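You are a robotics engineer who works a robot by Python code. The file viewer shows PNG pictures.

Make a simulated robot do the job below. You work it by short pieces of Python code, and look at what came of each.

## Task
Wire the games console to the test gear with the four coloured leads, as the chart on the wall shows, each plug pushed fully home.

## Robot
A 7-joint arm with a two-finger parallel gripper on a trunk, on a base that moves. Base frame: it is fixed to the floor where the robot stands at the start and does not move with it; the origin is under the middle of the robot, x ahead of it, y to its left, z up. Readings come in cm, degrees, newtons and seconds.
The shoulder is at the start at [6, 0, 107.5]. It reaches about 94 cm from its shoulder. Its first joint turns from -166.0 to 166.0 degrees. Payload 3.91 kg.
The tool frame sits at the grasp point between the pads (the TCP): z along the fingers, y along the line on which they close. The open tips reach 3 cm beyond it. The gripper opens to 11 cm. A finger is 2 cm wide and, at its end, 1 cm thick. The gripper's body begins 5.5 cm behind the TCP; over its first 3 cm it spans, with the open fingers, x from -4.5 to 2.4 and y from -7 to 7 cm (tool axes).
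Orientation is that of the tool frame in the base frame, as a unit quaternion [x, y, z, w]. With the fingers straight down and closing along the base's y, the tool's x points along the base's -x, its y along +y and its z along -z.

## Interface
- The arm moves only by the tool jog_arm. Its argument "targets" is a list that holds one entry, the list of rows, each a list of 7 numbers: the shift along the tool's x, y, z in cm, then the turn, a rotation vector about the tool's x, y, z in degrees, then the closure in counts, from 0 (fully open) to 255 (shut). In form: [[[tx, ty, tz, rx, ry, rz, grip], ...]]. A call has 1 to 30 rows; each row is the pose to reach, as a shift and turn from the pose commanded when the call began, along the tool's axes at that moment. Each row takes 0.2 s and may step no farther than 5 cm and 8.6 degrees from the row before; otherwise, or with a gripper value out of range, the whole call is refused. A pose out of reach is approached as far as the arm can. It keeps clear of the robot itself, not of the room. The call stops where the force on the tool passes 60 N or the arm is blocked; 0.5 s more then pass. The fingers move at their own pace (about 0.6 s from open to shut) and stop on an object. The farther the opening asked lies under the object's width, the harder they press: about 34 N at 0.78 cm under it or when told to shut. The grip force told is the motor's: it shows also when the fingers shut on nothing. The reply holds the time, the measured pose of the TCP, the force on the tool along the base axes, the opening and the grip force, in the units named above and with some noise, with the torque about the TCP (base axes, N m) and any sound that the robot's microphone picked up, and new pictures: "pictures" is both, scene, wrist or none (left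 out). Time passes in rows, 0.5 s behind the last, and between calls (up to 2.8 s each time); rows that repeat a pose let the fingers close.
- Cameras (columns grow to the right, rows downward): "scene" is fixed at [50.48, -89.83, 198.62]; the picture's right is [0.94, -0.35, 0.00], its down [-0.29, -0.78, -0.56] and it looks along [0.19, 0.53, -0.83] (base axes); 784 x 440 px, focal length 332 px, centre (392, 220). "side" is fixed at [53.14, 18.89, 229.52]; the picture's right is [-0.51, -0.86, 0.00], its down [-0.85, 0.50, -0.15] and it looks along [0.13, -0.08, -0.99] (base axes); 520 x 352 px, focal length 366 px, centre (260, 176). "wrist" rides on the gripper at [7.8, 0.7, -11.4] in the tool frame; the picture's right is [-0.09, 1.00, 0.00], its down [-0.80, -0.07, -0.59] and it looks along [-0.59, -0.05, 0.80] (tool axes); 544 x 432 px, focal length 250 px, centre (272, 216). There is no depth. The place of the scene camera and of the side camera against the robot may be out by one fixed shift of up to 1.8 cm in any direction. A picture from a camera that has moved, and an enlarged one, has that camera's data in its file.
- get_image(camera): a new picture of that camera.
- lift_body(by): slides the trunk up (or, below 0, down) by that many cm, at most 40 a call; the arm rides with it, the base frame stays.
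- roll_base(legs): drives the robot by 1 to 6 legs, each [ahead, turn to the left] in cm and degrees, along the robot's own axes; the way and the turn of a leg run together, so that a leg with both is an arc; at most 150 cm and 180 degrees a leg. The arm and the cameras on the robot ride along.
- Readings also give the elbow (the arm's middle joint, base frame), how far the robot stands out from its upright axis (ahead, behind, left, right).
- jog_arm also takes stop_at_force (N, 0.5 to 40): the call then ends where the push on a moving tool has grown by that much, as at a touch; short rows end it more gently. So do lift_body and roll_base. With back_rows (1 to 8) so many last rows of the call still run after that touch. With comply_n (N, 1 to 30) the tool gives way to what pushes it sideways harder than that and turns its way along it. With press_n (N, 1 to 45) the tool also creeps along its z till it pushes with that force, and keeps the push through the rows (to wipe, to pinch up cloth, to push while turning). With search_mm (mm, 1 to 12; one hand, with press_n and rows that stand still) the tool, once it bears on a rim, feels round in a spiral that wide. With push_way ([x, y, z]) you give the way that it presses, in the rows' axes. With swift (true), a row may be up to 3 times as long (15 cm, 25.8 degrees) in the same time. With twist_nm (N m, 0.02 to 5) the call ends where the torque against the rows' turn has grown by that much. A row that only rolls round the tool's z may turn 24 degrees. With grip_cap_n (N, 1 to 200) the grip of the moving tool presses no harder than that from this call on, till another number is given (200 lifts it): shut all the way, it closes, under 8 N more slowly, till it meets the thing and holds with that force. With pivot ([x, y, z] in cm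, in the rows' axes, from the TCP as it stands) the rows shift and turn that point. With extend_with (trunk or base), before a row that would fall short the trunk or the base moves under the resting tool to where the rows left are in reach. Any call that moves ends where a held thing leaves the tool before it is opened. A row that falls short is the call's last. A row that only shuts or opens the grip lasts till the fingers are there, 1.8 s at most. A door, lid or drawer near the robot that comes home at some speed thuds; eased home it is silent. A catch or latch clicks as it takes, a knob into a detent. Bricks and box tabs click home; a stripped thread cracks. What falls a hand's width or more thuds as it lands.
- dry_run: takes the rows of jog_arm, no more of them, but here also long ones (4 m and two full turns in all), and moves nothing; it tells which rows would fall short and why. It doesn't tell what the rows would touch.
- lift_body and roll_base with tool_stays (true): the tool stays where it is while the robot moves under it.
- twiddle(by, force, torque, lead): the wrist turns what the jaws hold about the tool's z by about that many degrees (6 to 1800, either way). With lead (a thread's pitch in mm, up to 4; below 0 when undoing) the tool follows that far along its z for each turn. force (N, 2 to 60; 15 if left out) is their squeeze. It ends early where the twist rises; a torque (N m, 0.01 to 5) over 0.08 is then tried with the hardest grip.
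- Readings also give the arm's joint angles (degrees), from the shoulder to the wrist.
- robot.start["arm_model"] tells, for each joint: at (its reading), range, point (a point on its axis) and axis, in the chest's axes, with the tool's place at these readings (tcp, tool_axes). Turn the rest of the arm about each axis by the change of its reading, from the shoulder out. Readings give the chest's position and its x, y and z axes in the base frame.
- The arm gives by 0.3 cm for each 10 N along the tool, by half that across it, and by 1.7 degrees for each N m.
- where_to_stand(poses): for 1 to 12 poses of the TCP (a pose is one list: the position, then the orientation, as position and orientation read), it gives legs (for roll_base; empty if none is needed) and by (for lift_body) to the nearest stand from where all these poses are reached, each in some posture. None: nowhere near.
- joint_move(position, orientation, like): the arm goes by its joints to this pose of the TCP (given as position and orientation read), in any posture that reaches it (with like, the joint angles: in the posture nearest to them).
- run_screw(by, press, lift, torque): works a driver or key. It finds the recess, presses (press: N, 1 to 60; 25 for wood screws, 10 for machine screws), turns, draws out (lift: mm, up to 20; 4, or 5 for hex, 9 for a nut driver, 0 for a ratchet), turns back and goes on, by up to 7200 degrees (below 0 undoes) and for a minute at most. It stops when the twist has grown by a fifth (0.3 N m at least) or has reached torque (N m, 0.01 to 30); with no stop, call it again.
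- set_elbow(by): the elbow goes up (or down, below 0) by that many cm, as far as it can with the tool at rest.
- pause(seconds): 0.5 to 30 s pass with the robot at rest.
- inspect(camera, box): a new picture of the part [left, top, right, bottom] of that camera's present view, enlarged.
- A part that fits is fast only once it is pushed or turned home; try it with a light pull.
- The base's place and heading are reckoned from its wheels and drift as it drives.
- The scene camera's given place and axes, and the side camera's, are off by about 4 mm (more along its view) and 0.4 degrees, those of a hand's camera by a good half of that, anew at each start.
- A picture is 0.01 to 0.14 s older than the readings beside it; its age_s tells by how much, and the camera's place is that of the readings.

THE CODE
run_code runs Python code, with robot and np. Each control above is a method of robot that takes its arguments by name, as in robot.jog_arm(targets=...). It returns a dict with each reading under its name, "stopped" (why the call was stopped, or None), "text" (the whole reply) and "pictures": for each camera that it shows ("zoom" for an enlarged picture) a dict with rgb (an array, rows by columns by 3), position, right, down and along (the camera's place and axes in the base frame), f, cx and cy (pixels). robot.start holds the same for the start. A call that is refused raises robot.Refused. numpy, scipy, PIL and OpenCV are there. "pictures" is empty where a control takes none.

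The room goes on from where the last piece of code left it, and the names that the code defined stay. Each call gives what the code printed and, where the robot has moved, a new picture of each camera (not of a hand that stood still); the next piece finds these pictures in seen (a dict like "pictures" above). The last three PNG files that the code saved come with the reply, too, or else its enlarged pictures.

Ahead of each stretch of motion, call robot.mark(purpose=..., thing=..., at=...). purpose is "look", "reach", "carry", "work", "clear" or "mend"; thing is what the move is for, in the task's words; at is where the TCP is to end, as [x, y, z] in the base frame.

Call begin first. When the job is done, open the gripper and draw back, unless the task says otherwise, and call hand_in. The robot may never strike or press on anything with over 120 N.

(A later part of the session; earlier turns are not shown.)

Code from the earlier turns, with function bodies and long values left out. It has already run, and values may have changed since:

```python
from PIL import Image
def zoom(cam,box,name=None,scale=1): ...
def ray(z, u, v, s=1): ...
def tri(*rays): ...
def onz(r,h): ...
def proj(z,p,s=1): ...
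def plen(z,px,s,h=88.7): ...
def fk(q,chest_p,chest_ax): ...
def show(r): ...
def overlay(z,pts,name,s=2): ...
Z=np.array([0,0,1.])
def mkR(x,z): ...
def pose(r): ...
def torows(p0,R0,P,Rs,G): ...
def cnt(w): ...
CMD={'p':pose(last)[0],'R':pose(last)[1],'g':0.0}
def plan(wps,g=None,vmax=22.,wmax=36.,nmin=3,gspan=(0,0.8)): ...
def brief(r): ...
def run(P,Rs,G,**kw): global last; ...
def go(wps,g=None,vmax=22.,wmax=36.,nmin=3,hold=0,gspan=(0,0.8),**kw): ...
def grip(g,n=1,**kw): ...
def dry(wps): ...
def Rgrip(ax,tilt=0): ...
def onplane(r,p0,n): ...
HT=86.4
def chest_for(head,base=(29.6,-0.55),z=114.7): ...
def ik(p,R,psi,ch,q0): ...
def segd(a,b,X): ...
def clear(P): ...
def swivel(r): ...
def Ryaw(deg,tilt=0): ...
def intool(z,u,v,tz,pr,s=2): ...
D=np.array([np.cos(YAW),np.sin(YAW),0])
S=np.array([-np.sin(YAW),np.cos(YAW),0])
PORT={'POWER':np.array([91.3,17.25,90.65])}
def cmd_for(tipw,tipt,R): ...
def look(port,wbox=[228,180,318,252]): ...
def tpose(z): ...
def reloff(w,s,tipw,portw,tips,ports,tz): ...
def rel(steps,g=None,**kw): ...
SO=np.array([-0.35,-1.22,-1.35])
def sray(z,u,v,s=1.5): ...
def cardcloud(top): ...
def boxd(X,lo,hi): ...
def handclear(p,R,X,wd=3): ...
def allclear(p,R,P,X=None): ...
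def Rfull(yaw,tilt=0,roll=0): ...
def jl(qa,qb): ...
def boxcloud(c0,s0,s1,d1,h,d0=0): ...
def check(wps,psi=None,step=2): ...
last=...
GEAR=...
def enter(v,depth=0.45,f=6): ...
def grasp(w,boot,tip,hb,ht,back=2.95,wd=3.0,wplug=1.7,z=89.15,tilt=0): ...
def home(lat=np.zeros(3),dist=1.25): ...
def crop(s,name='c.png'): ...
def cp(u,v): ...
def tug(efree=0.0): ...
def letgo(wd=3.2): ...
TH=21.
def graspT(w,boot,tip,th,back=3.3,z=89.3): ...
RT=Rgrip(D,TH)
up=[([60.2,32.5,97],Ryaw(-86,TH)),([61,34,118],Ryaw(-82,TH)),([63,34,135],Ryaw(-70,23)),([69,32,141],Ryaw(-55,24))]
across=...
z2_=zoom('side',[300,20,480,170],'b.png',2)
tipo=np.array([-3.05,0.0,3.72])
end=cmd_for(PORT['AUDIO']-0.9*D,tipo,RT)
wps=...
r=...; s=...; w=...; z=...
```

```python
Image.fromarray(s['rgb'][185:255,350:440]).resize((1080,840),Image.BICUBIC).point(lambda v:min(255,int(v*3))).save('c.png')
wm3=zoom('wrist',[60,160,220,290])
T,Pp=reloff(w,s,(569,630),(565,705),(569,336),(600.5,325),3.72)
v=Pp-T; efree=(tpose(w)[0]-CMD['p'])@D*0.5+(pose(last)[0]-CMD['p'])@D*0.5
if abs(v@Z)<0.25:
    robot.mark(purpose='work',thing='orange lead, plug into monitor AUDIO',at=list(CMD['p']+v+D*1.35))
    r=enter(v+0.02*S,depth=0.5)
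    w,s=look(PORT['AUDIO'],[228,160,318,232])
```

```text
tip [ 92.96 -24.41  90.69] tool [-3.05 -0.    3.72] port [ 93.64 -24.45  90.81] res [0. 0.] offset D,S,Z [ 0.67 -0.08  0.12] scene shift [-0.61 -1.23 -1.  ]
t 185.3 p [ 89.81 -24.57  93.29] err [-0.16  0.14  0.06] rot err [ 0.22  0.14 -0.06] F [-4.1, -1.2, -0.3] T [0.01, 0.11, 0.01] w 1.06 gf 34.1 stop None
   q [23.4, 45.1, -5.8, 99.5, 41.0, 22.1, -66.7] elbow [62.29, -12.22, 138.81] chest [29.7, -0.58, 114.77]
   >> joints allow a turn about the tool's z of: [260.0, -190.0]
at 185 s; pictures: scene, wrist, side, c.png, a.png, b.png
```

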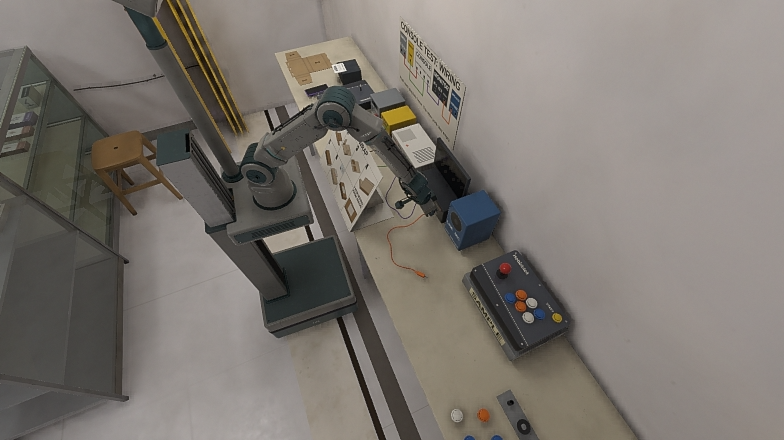

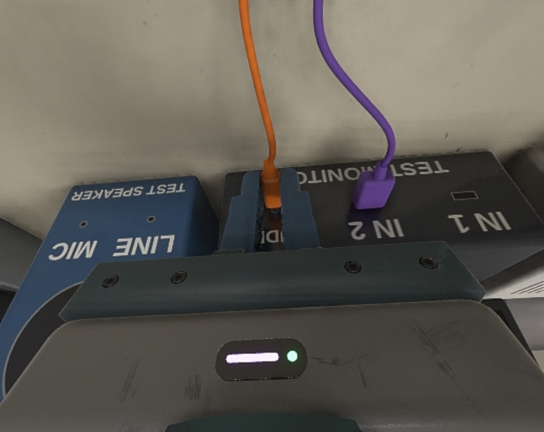

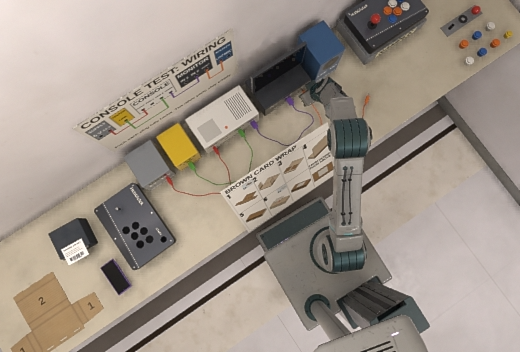

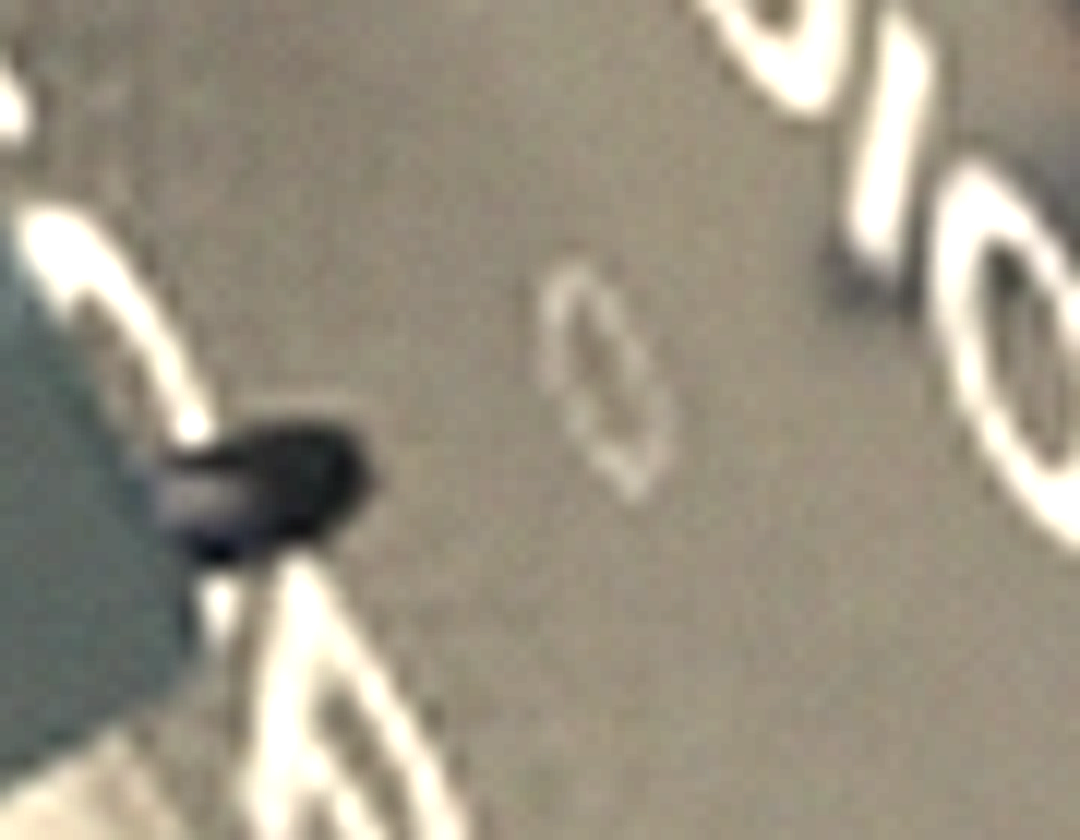

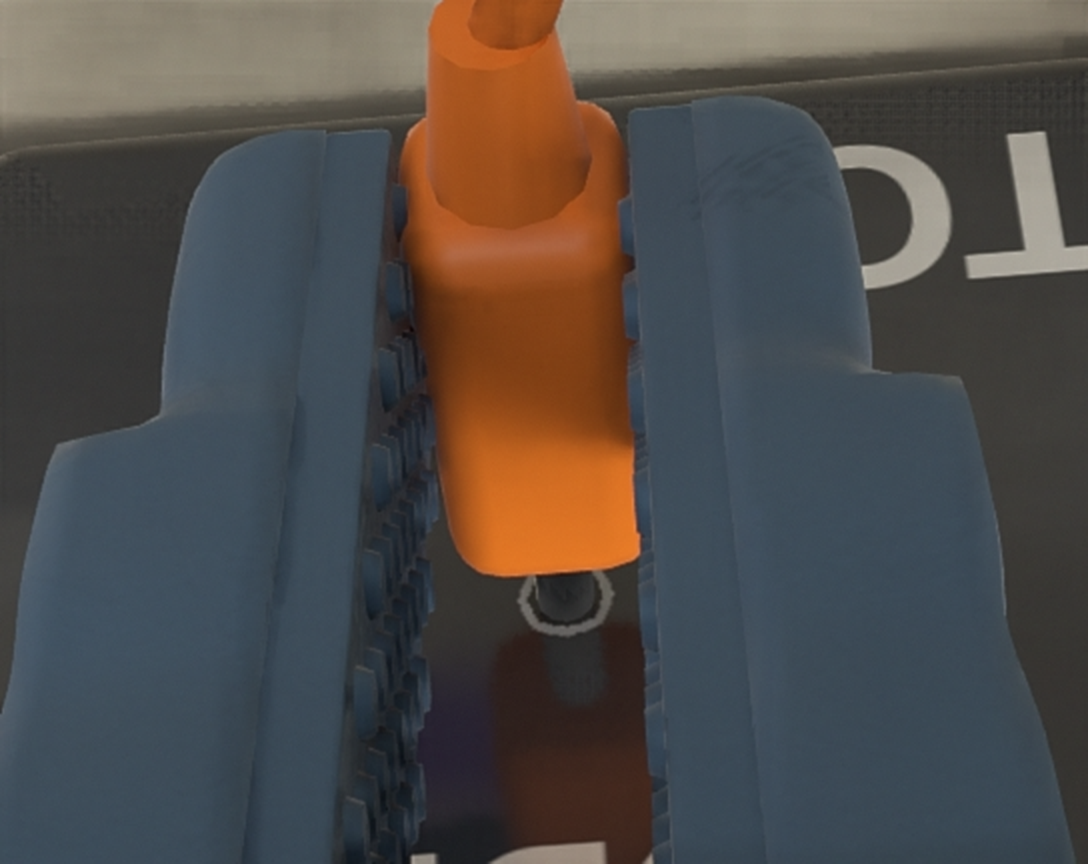

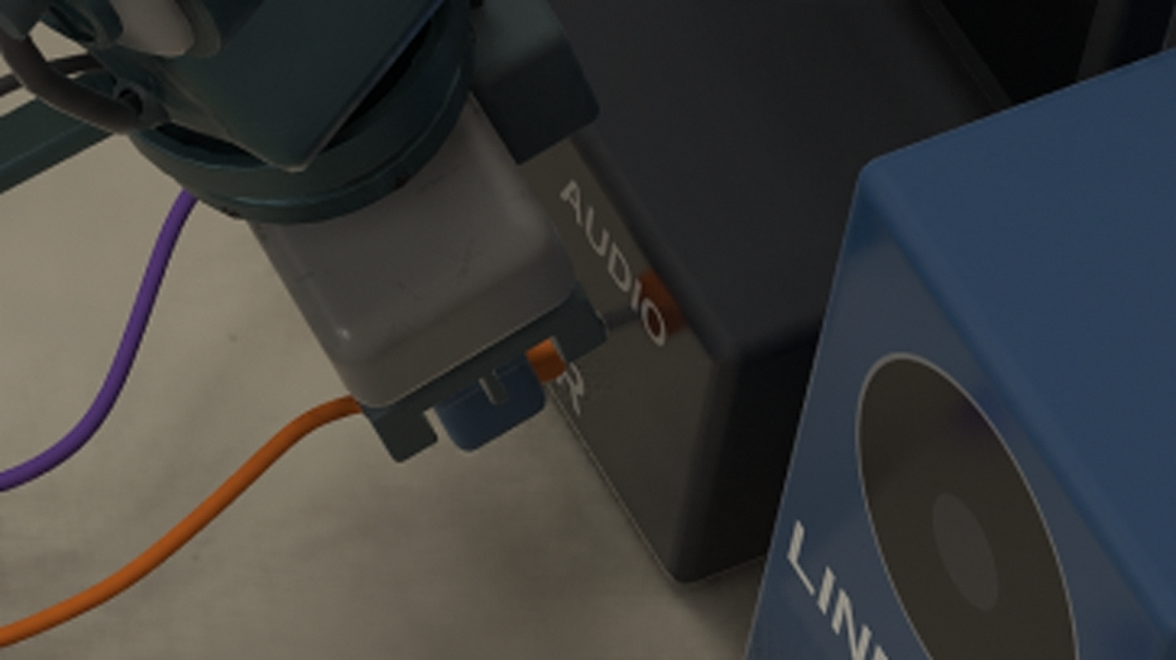

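```python
PORT['AUDIO']=Pp
ok=home(-0.02*S,1.65) and tug(efree-0.04)
w,s=look(PORT['AUDIO'],[228,160,318,232]);print(ok)
zB=zoom('scene',[385,245,455,295],'c.png',1.5)
```

```text
t 188.1 p [ 90.74 -24.6   93.18] err [-0.88  0.03 -0.05] rot err [ 0.31  0.72 -0.04] F [-18.3, -0.3, 1.6] T [0.02, 0.35, 0.05] w 1.06 gf 34.0 stop None
   q [21.6, 46.4, -7.5, 96.8, 39.8, 24.2, -64.2] elbow [63.05, -11.47, 138.1] chest [29.45, -0.58, 114.77]
   >> joints allow a turn about the tool's z of: [260.0, -190.0]
   >> heard: snap
t 189.1 p [ 90.7  -24.58  93.13] err [ 0.14  0.09 -0.09] rot err [ 0.22  0.02 -0.06] F [2.6, -1.0, -1.1] T [-0.02, -0.03, -0.03] w 1.06 gf 33.1 stop None
   q [22.9, 45.8, -6.0, 98.0, 40.6, 22.4, -65.8] elbow [62.92, -12.02, 138.52] chest [29.72, -0.48, 114.75]
   >> joints allow a turn about the tool's z of: [260.0, -190.0]
pull N 2.5351105229923845 moved -0.03872395814078566
True
at 189 s; pictures: scene, wrist, side, a.png, b.png, c.png
```

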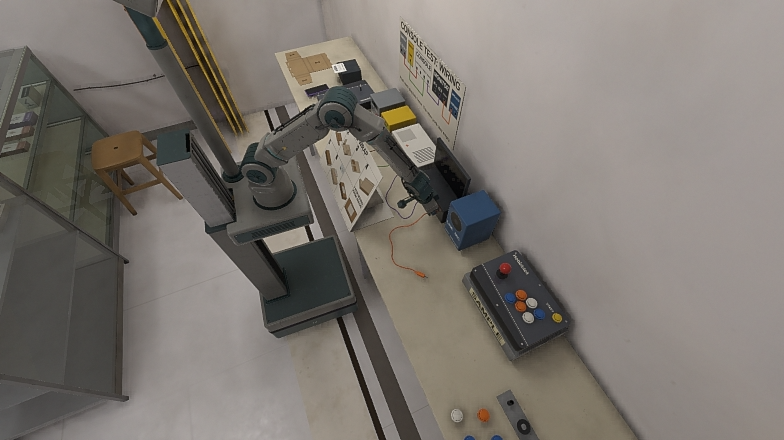

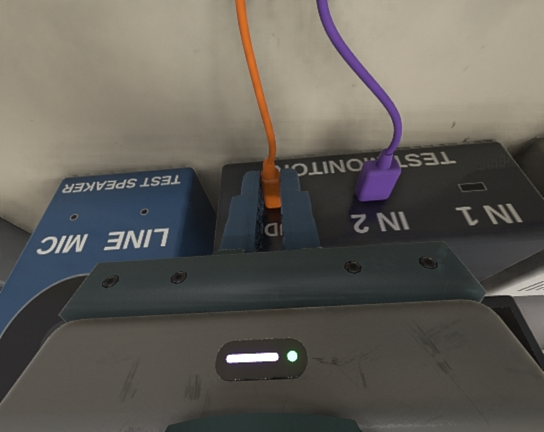

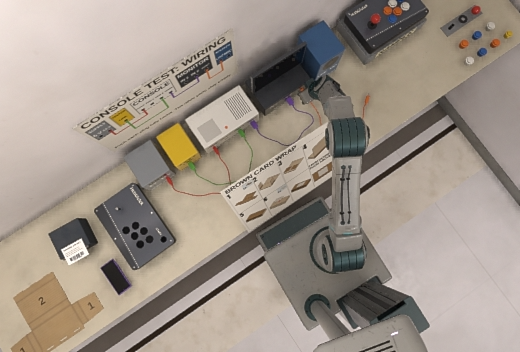

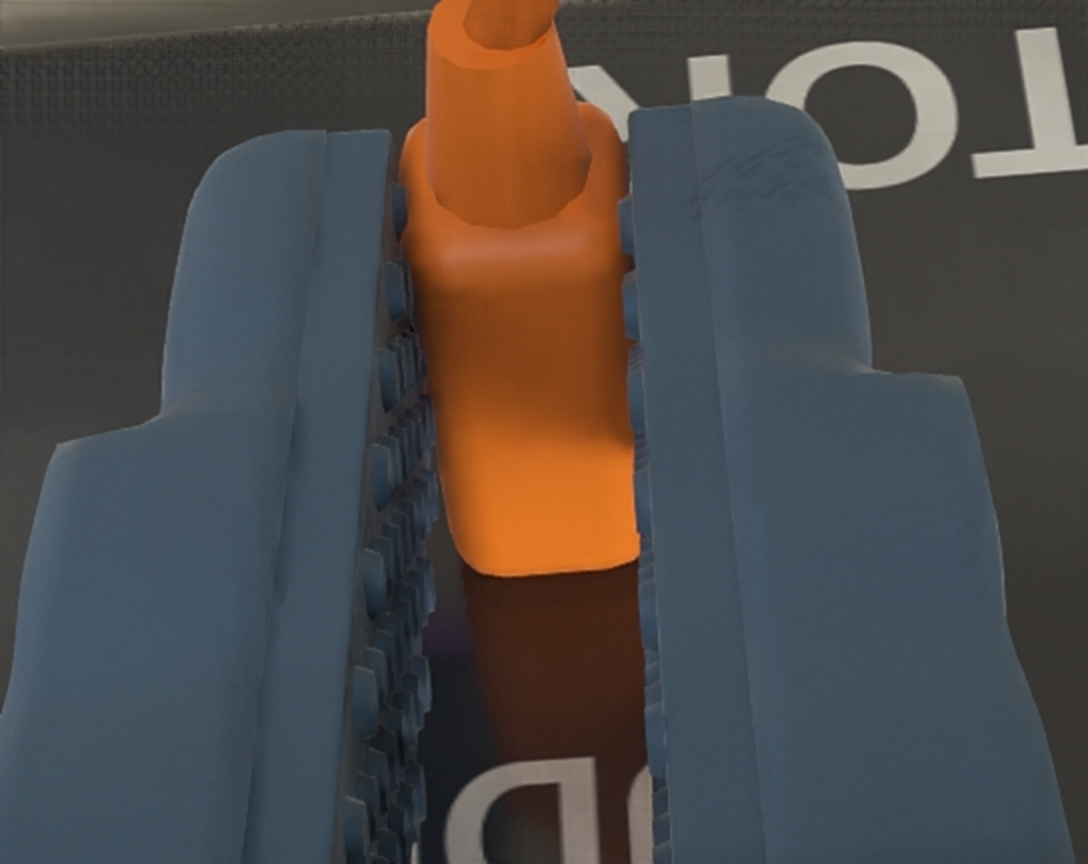

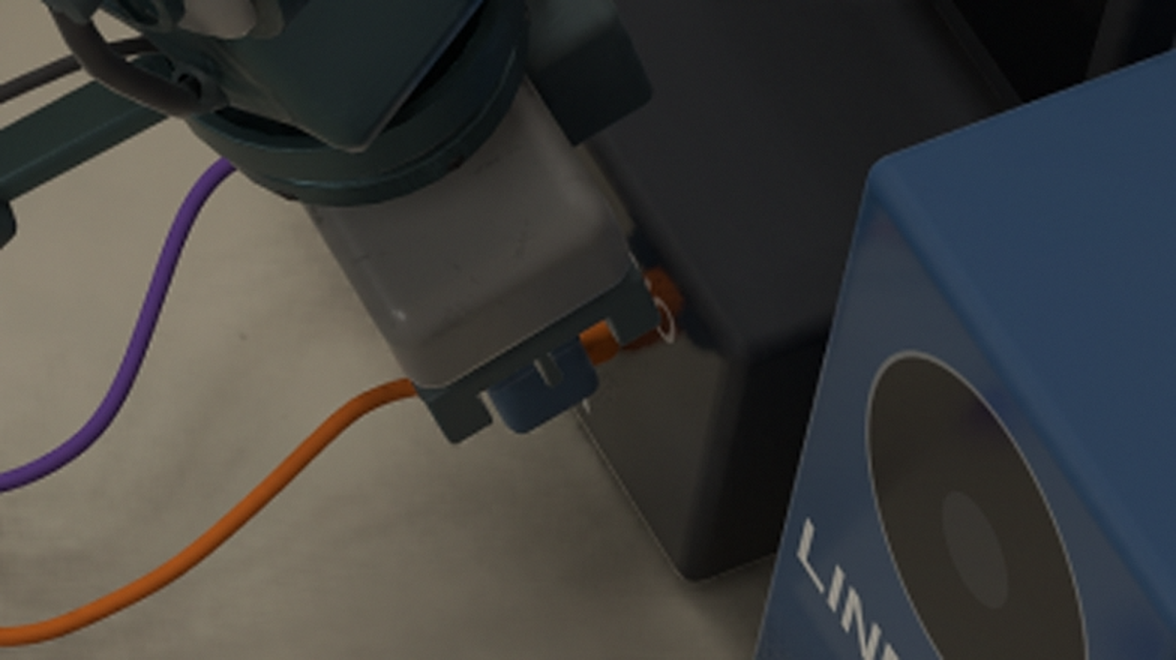

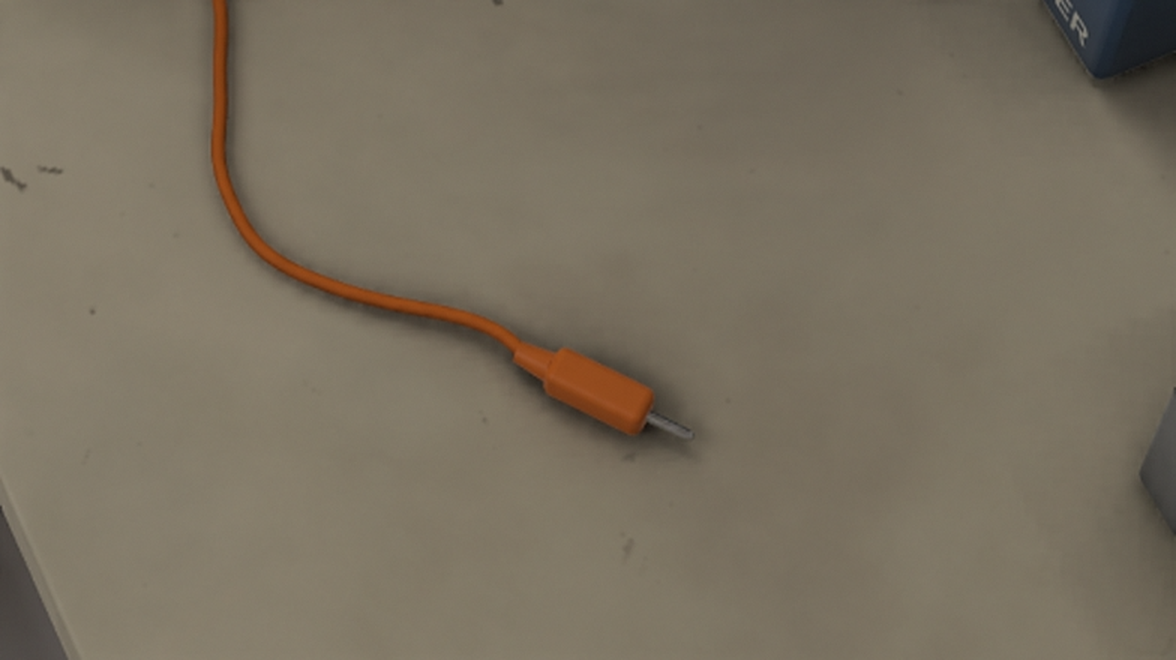

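```python
bO=onz(sray(zB,517,353),HT+0.55);tO=onz(sray(zB,693,436),HT+0.55)
axO=(tO-bO)/np.linalg.norm(tO-bO);yO=np.degrees(np.arctan2(axO[1],axO[0]));print(bO,tO,yO)
TH=23.
gO=bO+axO*2.0+[-0.1,0.2,0];Rg=Rgrip(axO,TH);pg=gO-Rg.apply([0,0,2.5]);pre=pg-Rg.apply([0,0,4.0])
wps=[(CMD['p']+Z*3.8-0.8*D,RT),([86.5,-33,98],Ryaw(-12,22)),([79,-43,96],Ryaw(-40,TH)),(pre,Rg)]
dry(wps+[(pg,Rg)])
if min(check(wps,psi=-6),check(wps,psi=12))>2:
    robot.mark(purpose='clear',thing='orange lead, plug in monitor AUDIO',at=[86.5,-33,98])
    letgo(2.9)
    robot.mark(purpose='reach',thing='orange lead, second plug',at=list(pg))
    r=go(wps,vmax=18);print(swivel(r))
    w=zoom('wrist',[210,110,335,210]);overlay(w,{'b':bO,'t':tO},'a.png')
```

```text
[ 76.   -44.64  86.95] [ 79.56 -48.59  86.95] -47.99300197098641
every row is in reach
11 rows {'card cam': (5.2, 2), 'card wrist': (5.0, 0), 'card fore': (4.3, 0), 'gear fing': (1.3, 0), 'gear body': (2.8, 0), 'gear flange': (5.6, 0)}
  q range [ 21.  39. -10.  99.  28.  10. -68.] [ 41.  44.  -9. 104.  44.  25. -28.]
11 rows {'card cam': (5.2, 2), 'card wrist': (5.0, 0), 'card fore': (4.4, 0), 'gear fing': (1.3, 0), 'gear body': (2.8, 0), 'gear flange': (5.6, 0)}
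  q range [ 40.  41.  17.  99. -52.  14. -31.] [ 61.  45.  19. 104.  -2.  20.  46.]
t 189.8 p [ 90.75 -24.78  93.15] err [ 0.1  -0.12 -0.07] rot err [ 0.13 -0.09 -0.19] F [0.3, 0.3, 0.4] T [-0.01, -0.03, -0.01] w 2.88 gf 0.1 stop None
   q [23.1, 45.8, -5.9, 98.2, 40.7, 22.3, -65.9] elbow [62.88, -12.12, 138.32] chest [29.7, -0.48, 114.76]
   >> joints allow a turn about the tool's z of: [260.0, -190.0]
t 192.5 p [ 75.59 -43.94  92.81] err [ 0.05  0.1  -0.12] rot err [0.02 0.39 0.14] F [-0.7, 1.0, -0.2] T [-0.01, 0.03, 0.02] w 2.88 gf 0.2 stop None
   q [33.4, 45.2, -18.5, 103.9, 52.0, 14.2, -44.9] elbow [59.48, -17.38, 138.38] chest [29.7, -0.49, 114.72]
   >> joints allow a turn about the tool's z of: [230.0, -230.0]
(np.float64(-13.091224790743865), [27.6, 15.4, 18.5])
at 193 s; pictures: scene, wrist, side, a.png
```

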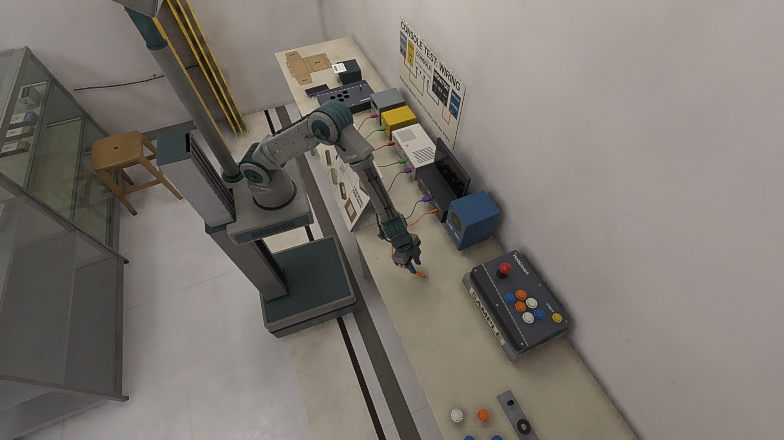

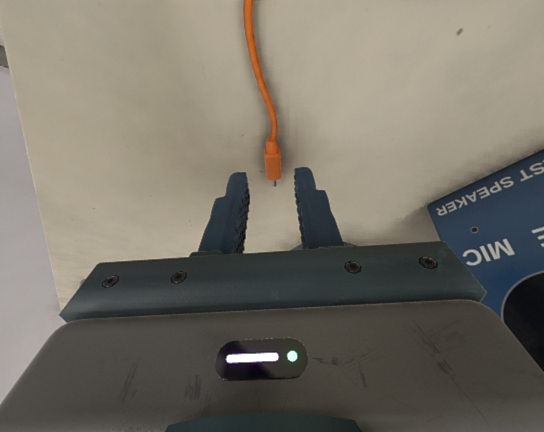

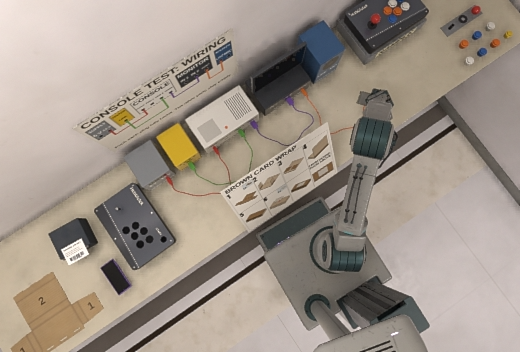

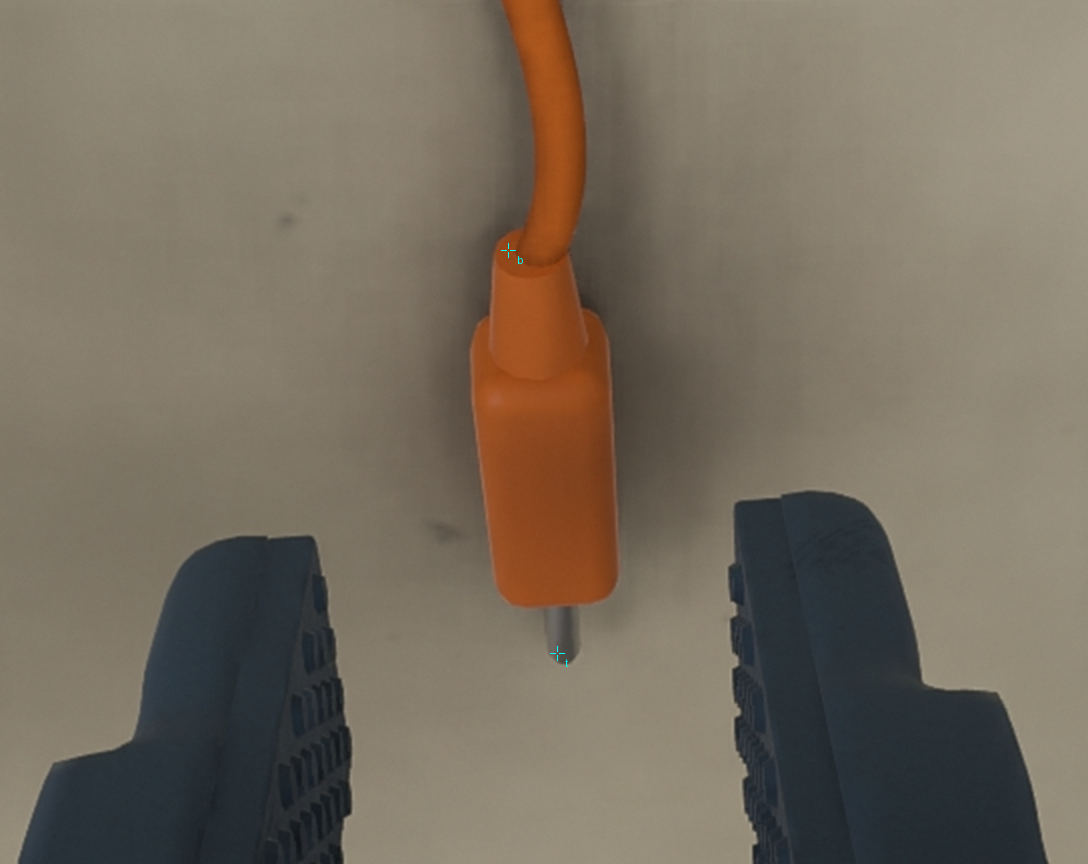

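```python
p,R=graspT(w,(531,252),(563,654),TH,z=89.3)
if not last['stopped']:
    r=run([p]*3,[R]*3,[cnt(1.9),cnt(1.2),255])
    wo4=zoom('wrist',[225,140,315,225],'c.png',2)
    RT=Rgrip(D,TH);tipo=np.array([-3.0,0,3.8])
    PORT['LINE']=PORT['AUDIO']-S*9.45
    end=cmd_for(PORT['LINE']-0.85*D,tipo,RT)
    wps=[(p+[1.5,1.5,4],Ryaw(-42,TH)),([85,-37,95.5],Ryaw(-12,TH)),(end[0]-0.9*D+0.8*Z,RT),end]
    dry(wps)
    print(handclear(end[0]+D*2.2,RT,GEAR,1.1))
    if 0.95<last['gripper_width']<1.2 and min(check(wps,psi=-14),check(wps,psi=5))>2:
        robot.mark(purpose='carry',thing='orange lead, plug for speaker LINE',at=list(end[0]))
        r=go(wps,vmax=12);print(swivel(r))
        w,s=look(PORT['LINE'],[228,160,318,232])
        Image.fromarray(s['rgb'][185:255,350:440]).resize((1080,840),Image.BICUBIC).point(lambda v:min(255,int(v*2.2))).save('c.png')
```

```text
boot [ 76.13 -44.52  87.  ] tip [ 79.57 -48.51  87.  ] len 5.275838831289716 yaw -49.2770349765088
t 194.7 p [ 76.64 -45.28  89.37] err [-0.07 -0.07  0.07] rot err [-0.03  0.15 -0.11] F [0.6, 0.2, -0.4] T [-0.01, 0.0, -0.01] w 2.57 gf 0.1 stop None
   q [35.3, 50.7, -16.0, 99.7, 53.5, 12.0, -44.6] elbow [60.71, -18.99, 135.84] chest [29.7, -0.5, 114.72]
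   >> joints allow a turn about the tool's z of: [230.0, -230.0]
t 196.1 p [ 76.67 -45.27  89.35] err [-0.04 -0.06  0.05] rot err [ 0.13  0.22 -0.05] F [0.2, 0.0, 0.7] T [-0.03, 0.02, 0.01] w 1.09 gf 33.9 stop None
   q [34.9, 50.8, -16.5, 99.4, 53.3, 12.6, -44.1] elbow [60.75, -18.9, 135.54] chest [29.69, -0.5, 114.72]
   >> mean force: [-0.03, 0.08, 0.11]
   >> joints allow a turn about the tool's z of: [230.0, -230.0]
every row is in reach
{'fing': np.float64(0.9917134288204471), 'body': np.float64(1.342950644481888), 'cam': np.float64(13.441758799532499), 'flange': np.float64(3.288352679727586), 'wrist': np.float64(7.600909923870754)}
10 rows {'gear fing': (3.1, 9), 'gear body': (3.5, 9), 'gear flange': (5.5, 9)}
  q range [ 25.  45. -20.  91.  56.  14. -86.] [ 34.  50. -18. 101.  58.  34. -50.]
10 rows {'gear fing': (3.1, 9), 'gear body': (3.5, 9), 'gear flange': (5.5, 9)}
  q range [ 42.  43.   7.  91. -29.   9. -64.] [ 52.  49.   7. 101.  25.  24.  27.]
t 198.6 p [ 89.16 -34.02  93.23] err [0.04 0.17 0.09] rot err [ 0.17 -0.2  -0.06] F [0.8, -0.2, -0.3] T [-0.01, 0.02, -0.01] w 1.09 gf 34.0 stop None
   q [34.8, 49.4, -3.1, 90.6, 39.5, 27.0, -73.5] elbow [61.27, -18.12, 136.35] chest [29.71, -0.5, 114.77]
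   >> joints allow a turn about the tool's z of: [260.0, -170.0]
(np.float64(-2.3375574393085454), [25.4, 12.1, 16.9])
at 199 s; pictures: scene, wrist, side, a.png, b.png, c.png
```

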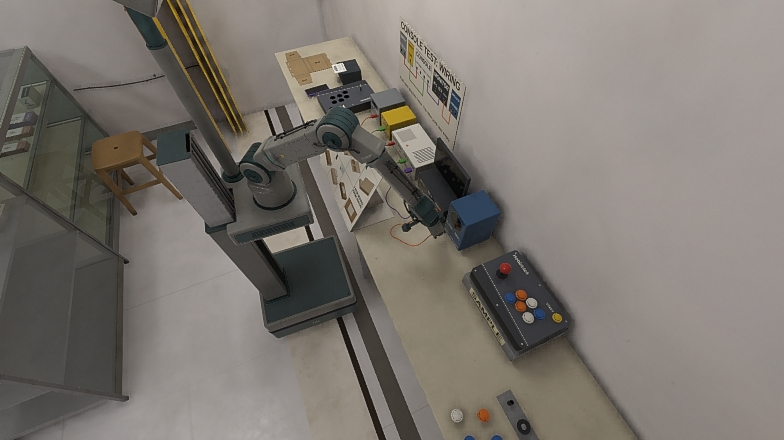

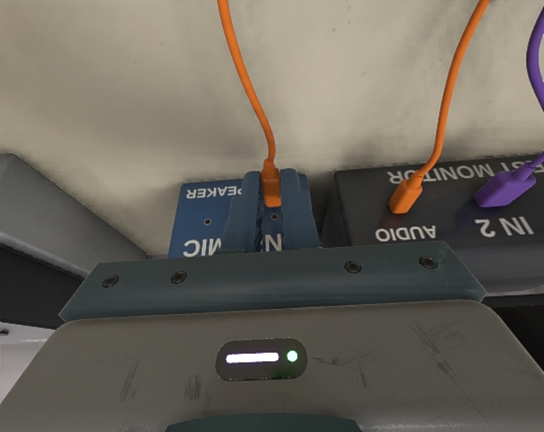

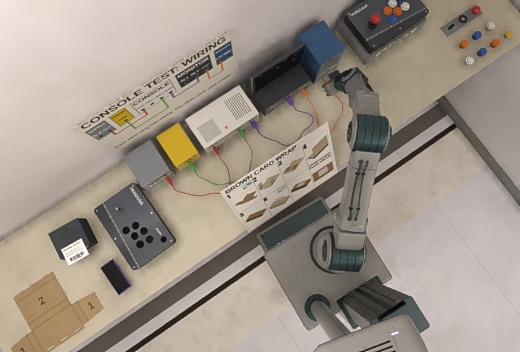

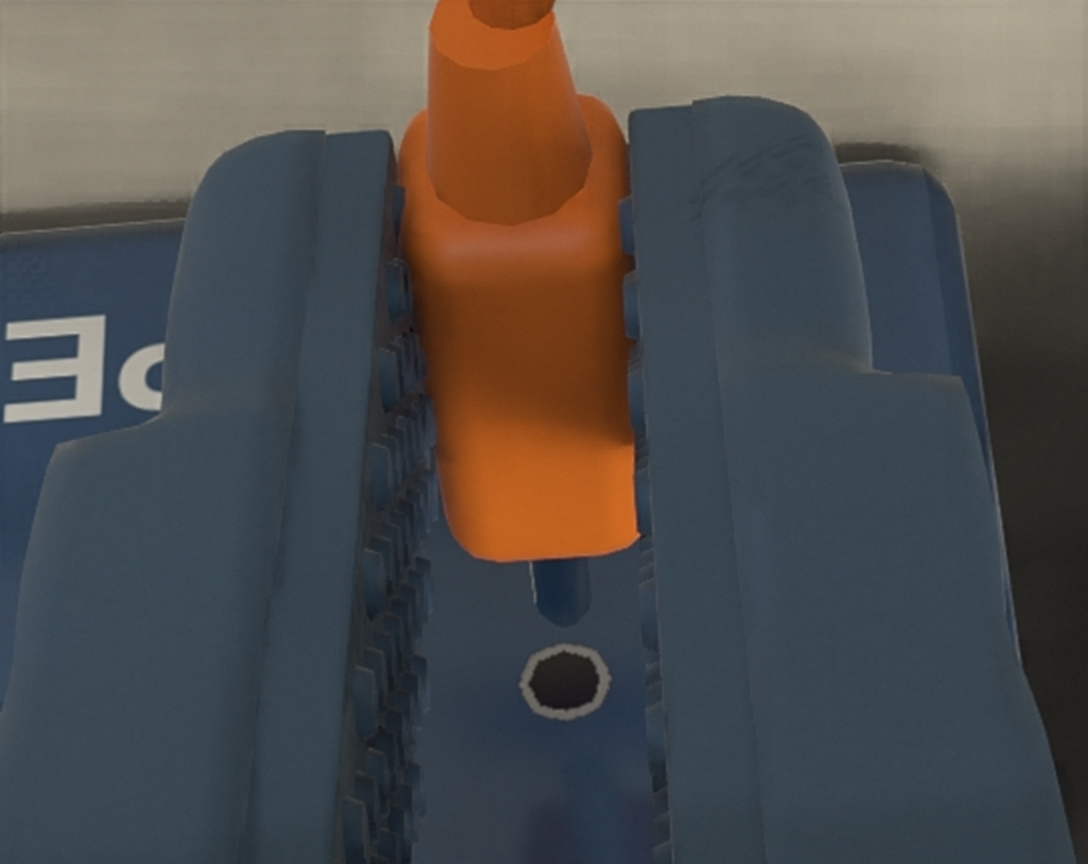

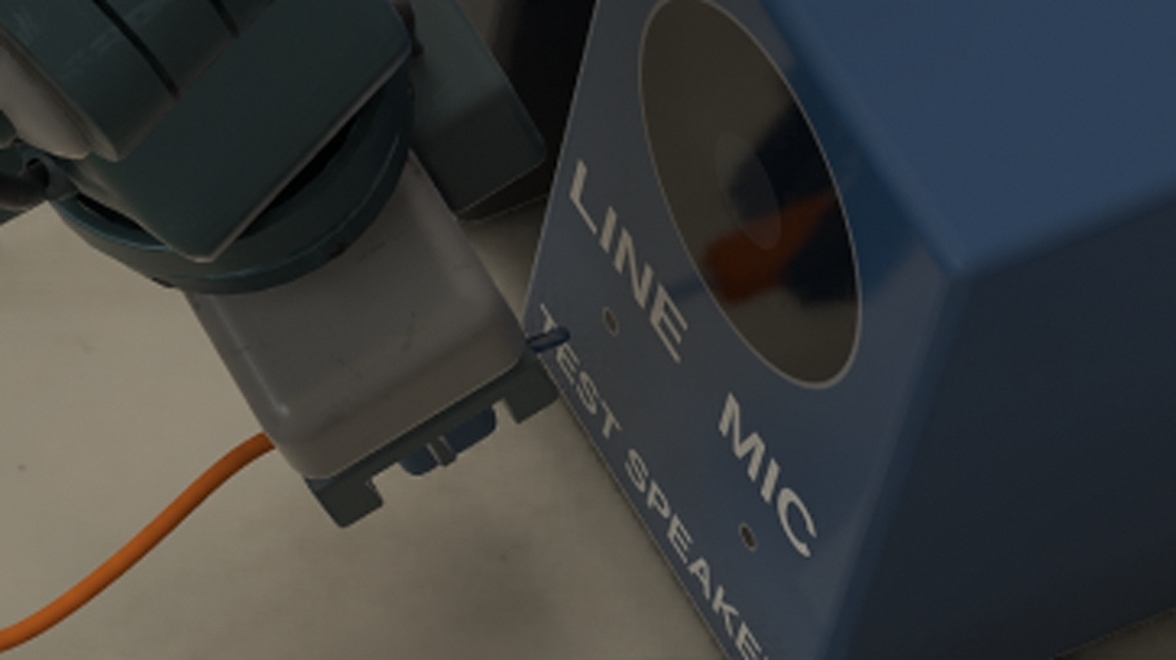

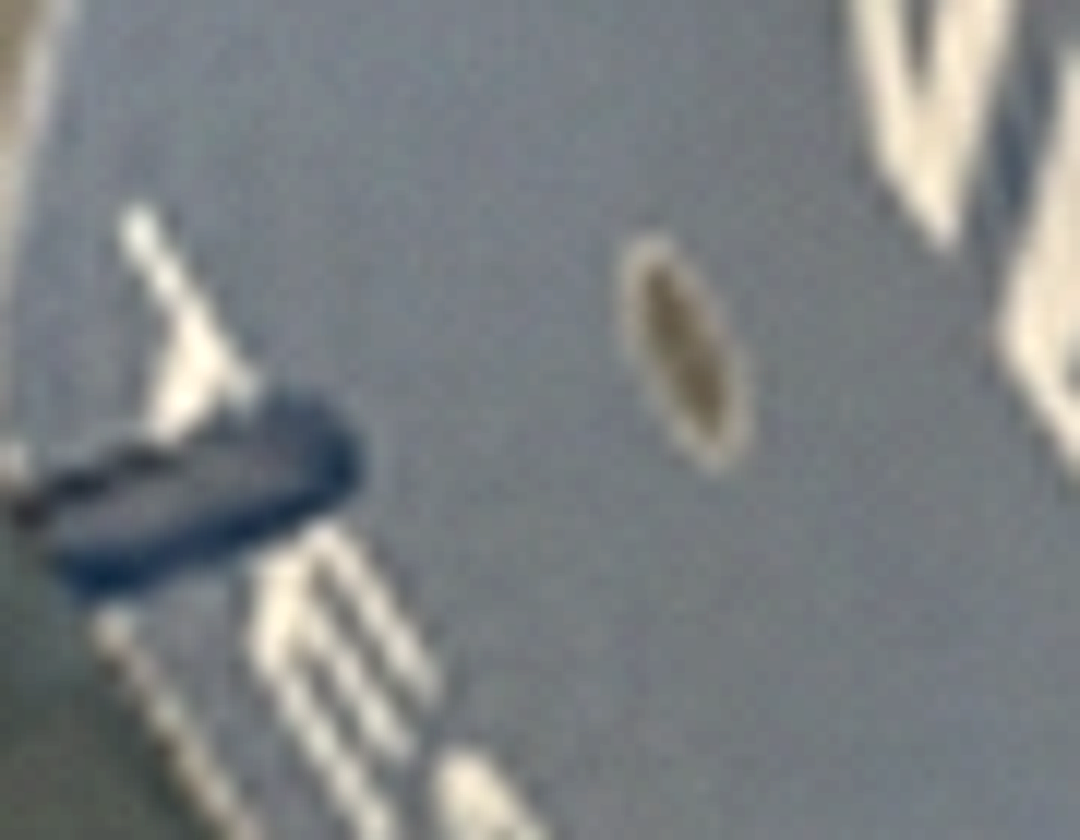

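```python
T,Pp=reloff(w,s,(563,610),(565,682),cp(345,446),cp(684,350),3.8)
v=Pp-T; efree=(tpose(w)[0]-CMD['p'])@D*0.5+(pose(last)[0]-CMD['p'])@D*0.5
if abs(v@Z)<0.25:
    robot.mark(purpose='work',thing='orange lead, plug into speaker LINE',at=list(CMD['p']+v+D*1.3))
    r=enter(v+0.01*S,depth=0.5)
    w,s=look(PORT['LINE'],[228,160,318,232])
```

```text
tip [ 93.33 -34.04  90.83] tool [-2.95 -0.03  3.8 ] port [ 94.25 -34.05  90.8 ] res [0.01 0.01] offset D,S,Z [ 0.92 -0.06 -0.03] scene shift [-0.59 -1.37 -0.96]
t 200.9 p [ 90.42 -34.14  93.13] err [-0.12  0.02  0.02] rot err [ 0.08 -0.21 -0.19] F [-1.9, -0.6, 1.4] T [-0.03, 0.01, 0.0] w 1.09 gf 34.1 stop None
   q [33.4, 50.6, -4.0, 88.0, 38.9, 28.1, -71.4] elbow [61.88, -17.71, 135.61] chest [29.58, -0.58, 114.73]
   >> joints allow a turn about the tool's z of: [260.0, -170.0]
at 201 s; pictures: scene, wrist, side, a.png, b.png
```

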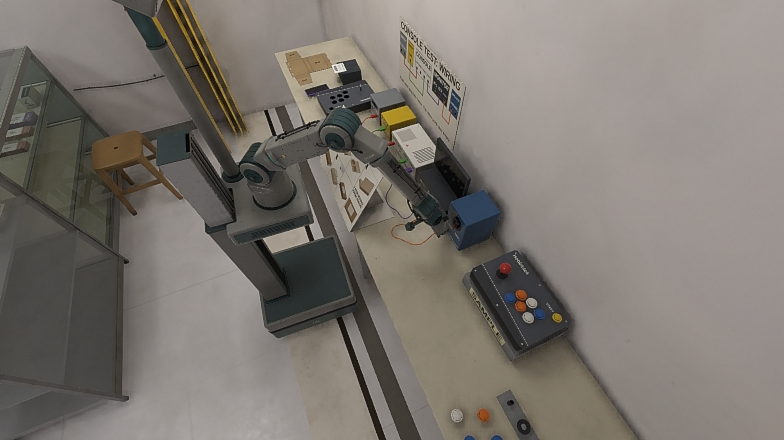

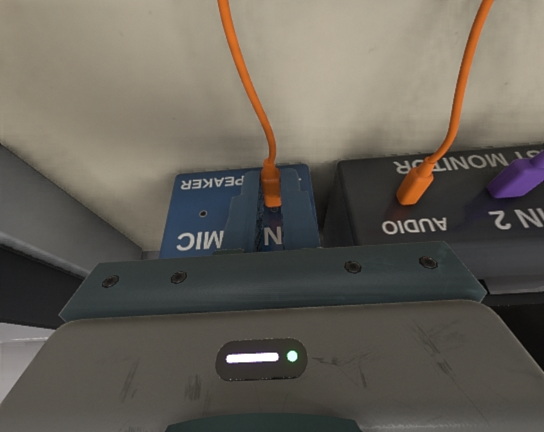

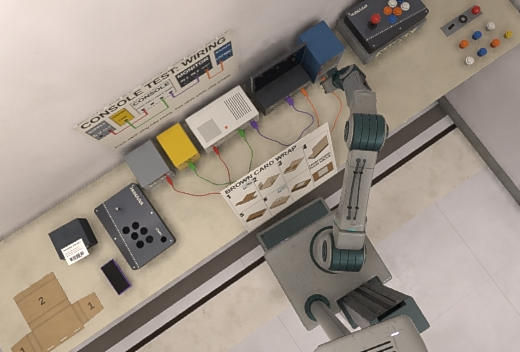

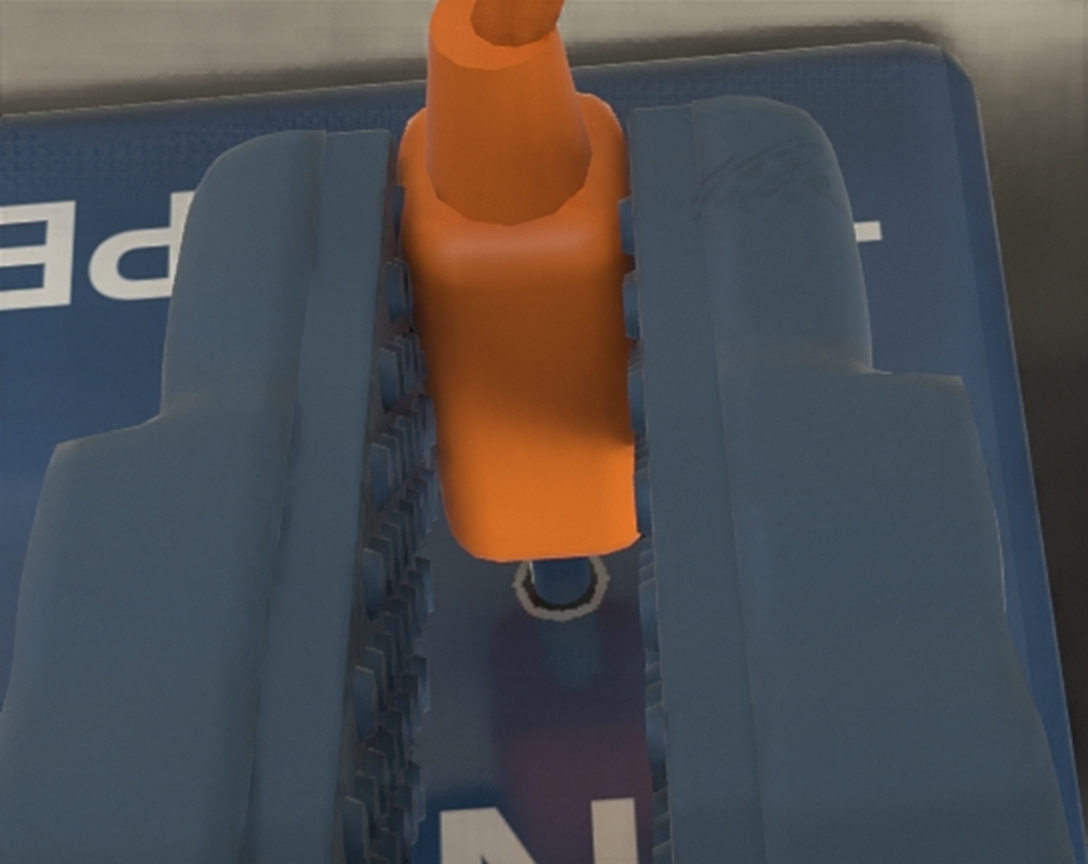

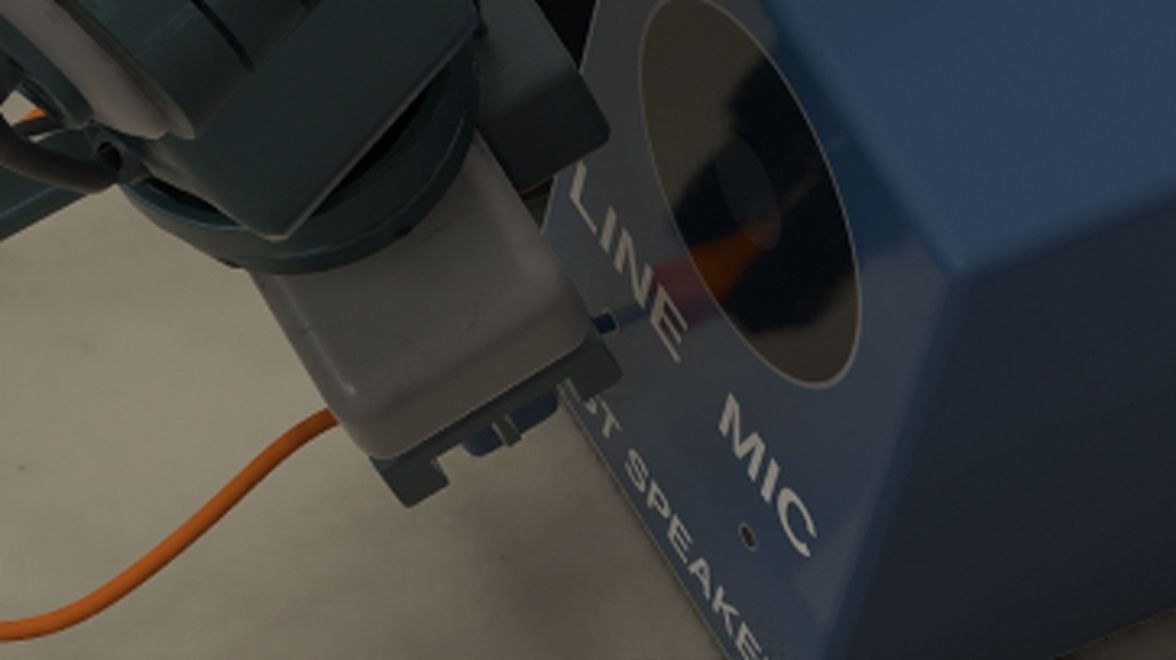

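```python
ok=home(0*S,1.6) and tug(efree-0.04)
w,s=look(PORT['LINE'],[228,160,318,232]);print(ok)
z=zoom('side',[150,70,350,220],'c.png',2)
```

```text
t 203.8 p [ 91.37 -34.08  93.23] err [-0.77 -0.02  0.12] rot err [0.33 0.39 0.21] F [-17.5, 1.8, 3.3] T [0.06, 0.26, 0.14] w 1.09 gf 33.7 stop None
   q [31.9, 52.0, -5.4, 85.0, 37.7, 30.3, -69.0] elbow [62.61, -17.22, 134.97] chest [29.47, -0.4, 114.65]
   >> joints allow a turn about the tool's z of: [260.0, -170.0]
   >> heard: snap
t 204.7 p [ 91.34 -34.07  93.19] err [0.15 0.04 0.04] rot err [ 0.05 -0.1  -0.08] F [4.8, -0.1, -0.7] T [-0.02, -0.06, 0.0] w 1.09 gf 33.9 stop None
   q [32.6, 51.4, -4.6, 86.1, 38.2, 29.0, -70.0] elbow [62.39, -17.58, 135.26] chest [29.74, -0.54, 114.69]
   >> joints allow a turn about the tool's z of: [260.0, -170.0]
pull N 4.78528317967463 moved -0.029343856002943067
True
at 205 s; pictures: scene, wrist, side, a.png, b.png, c.png
```

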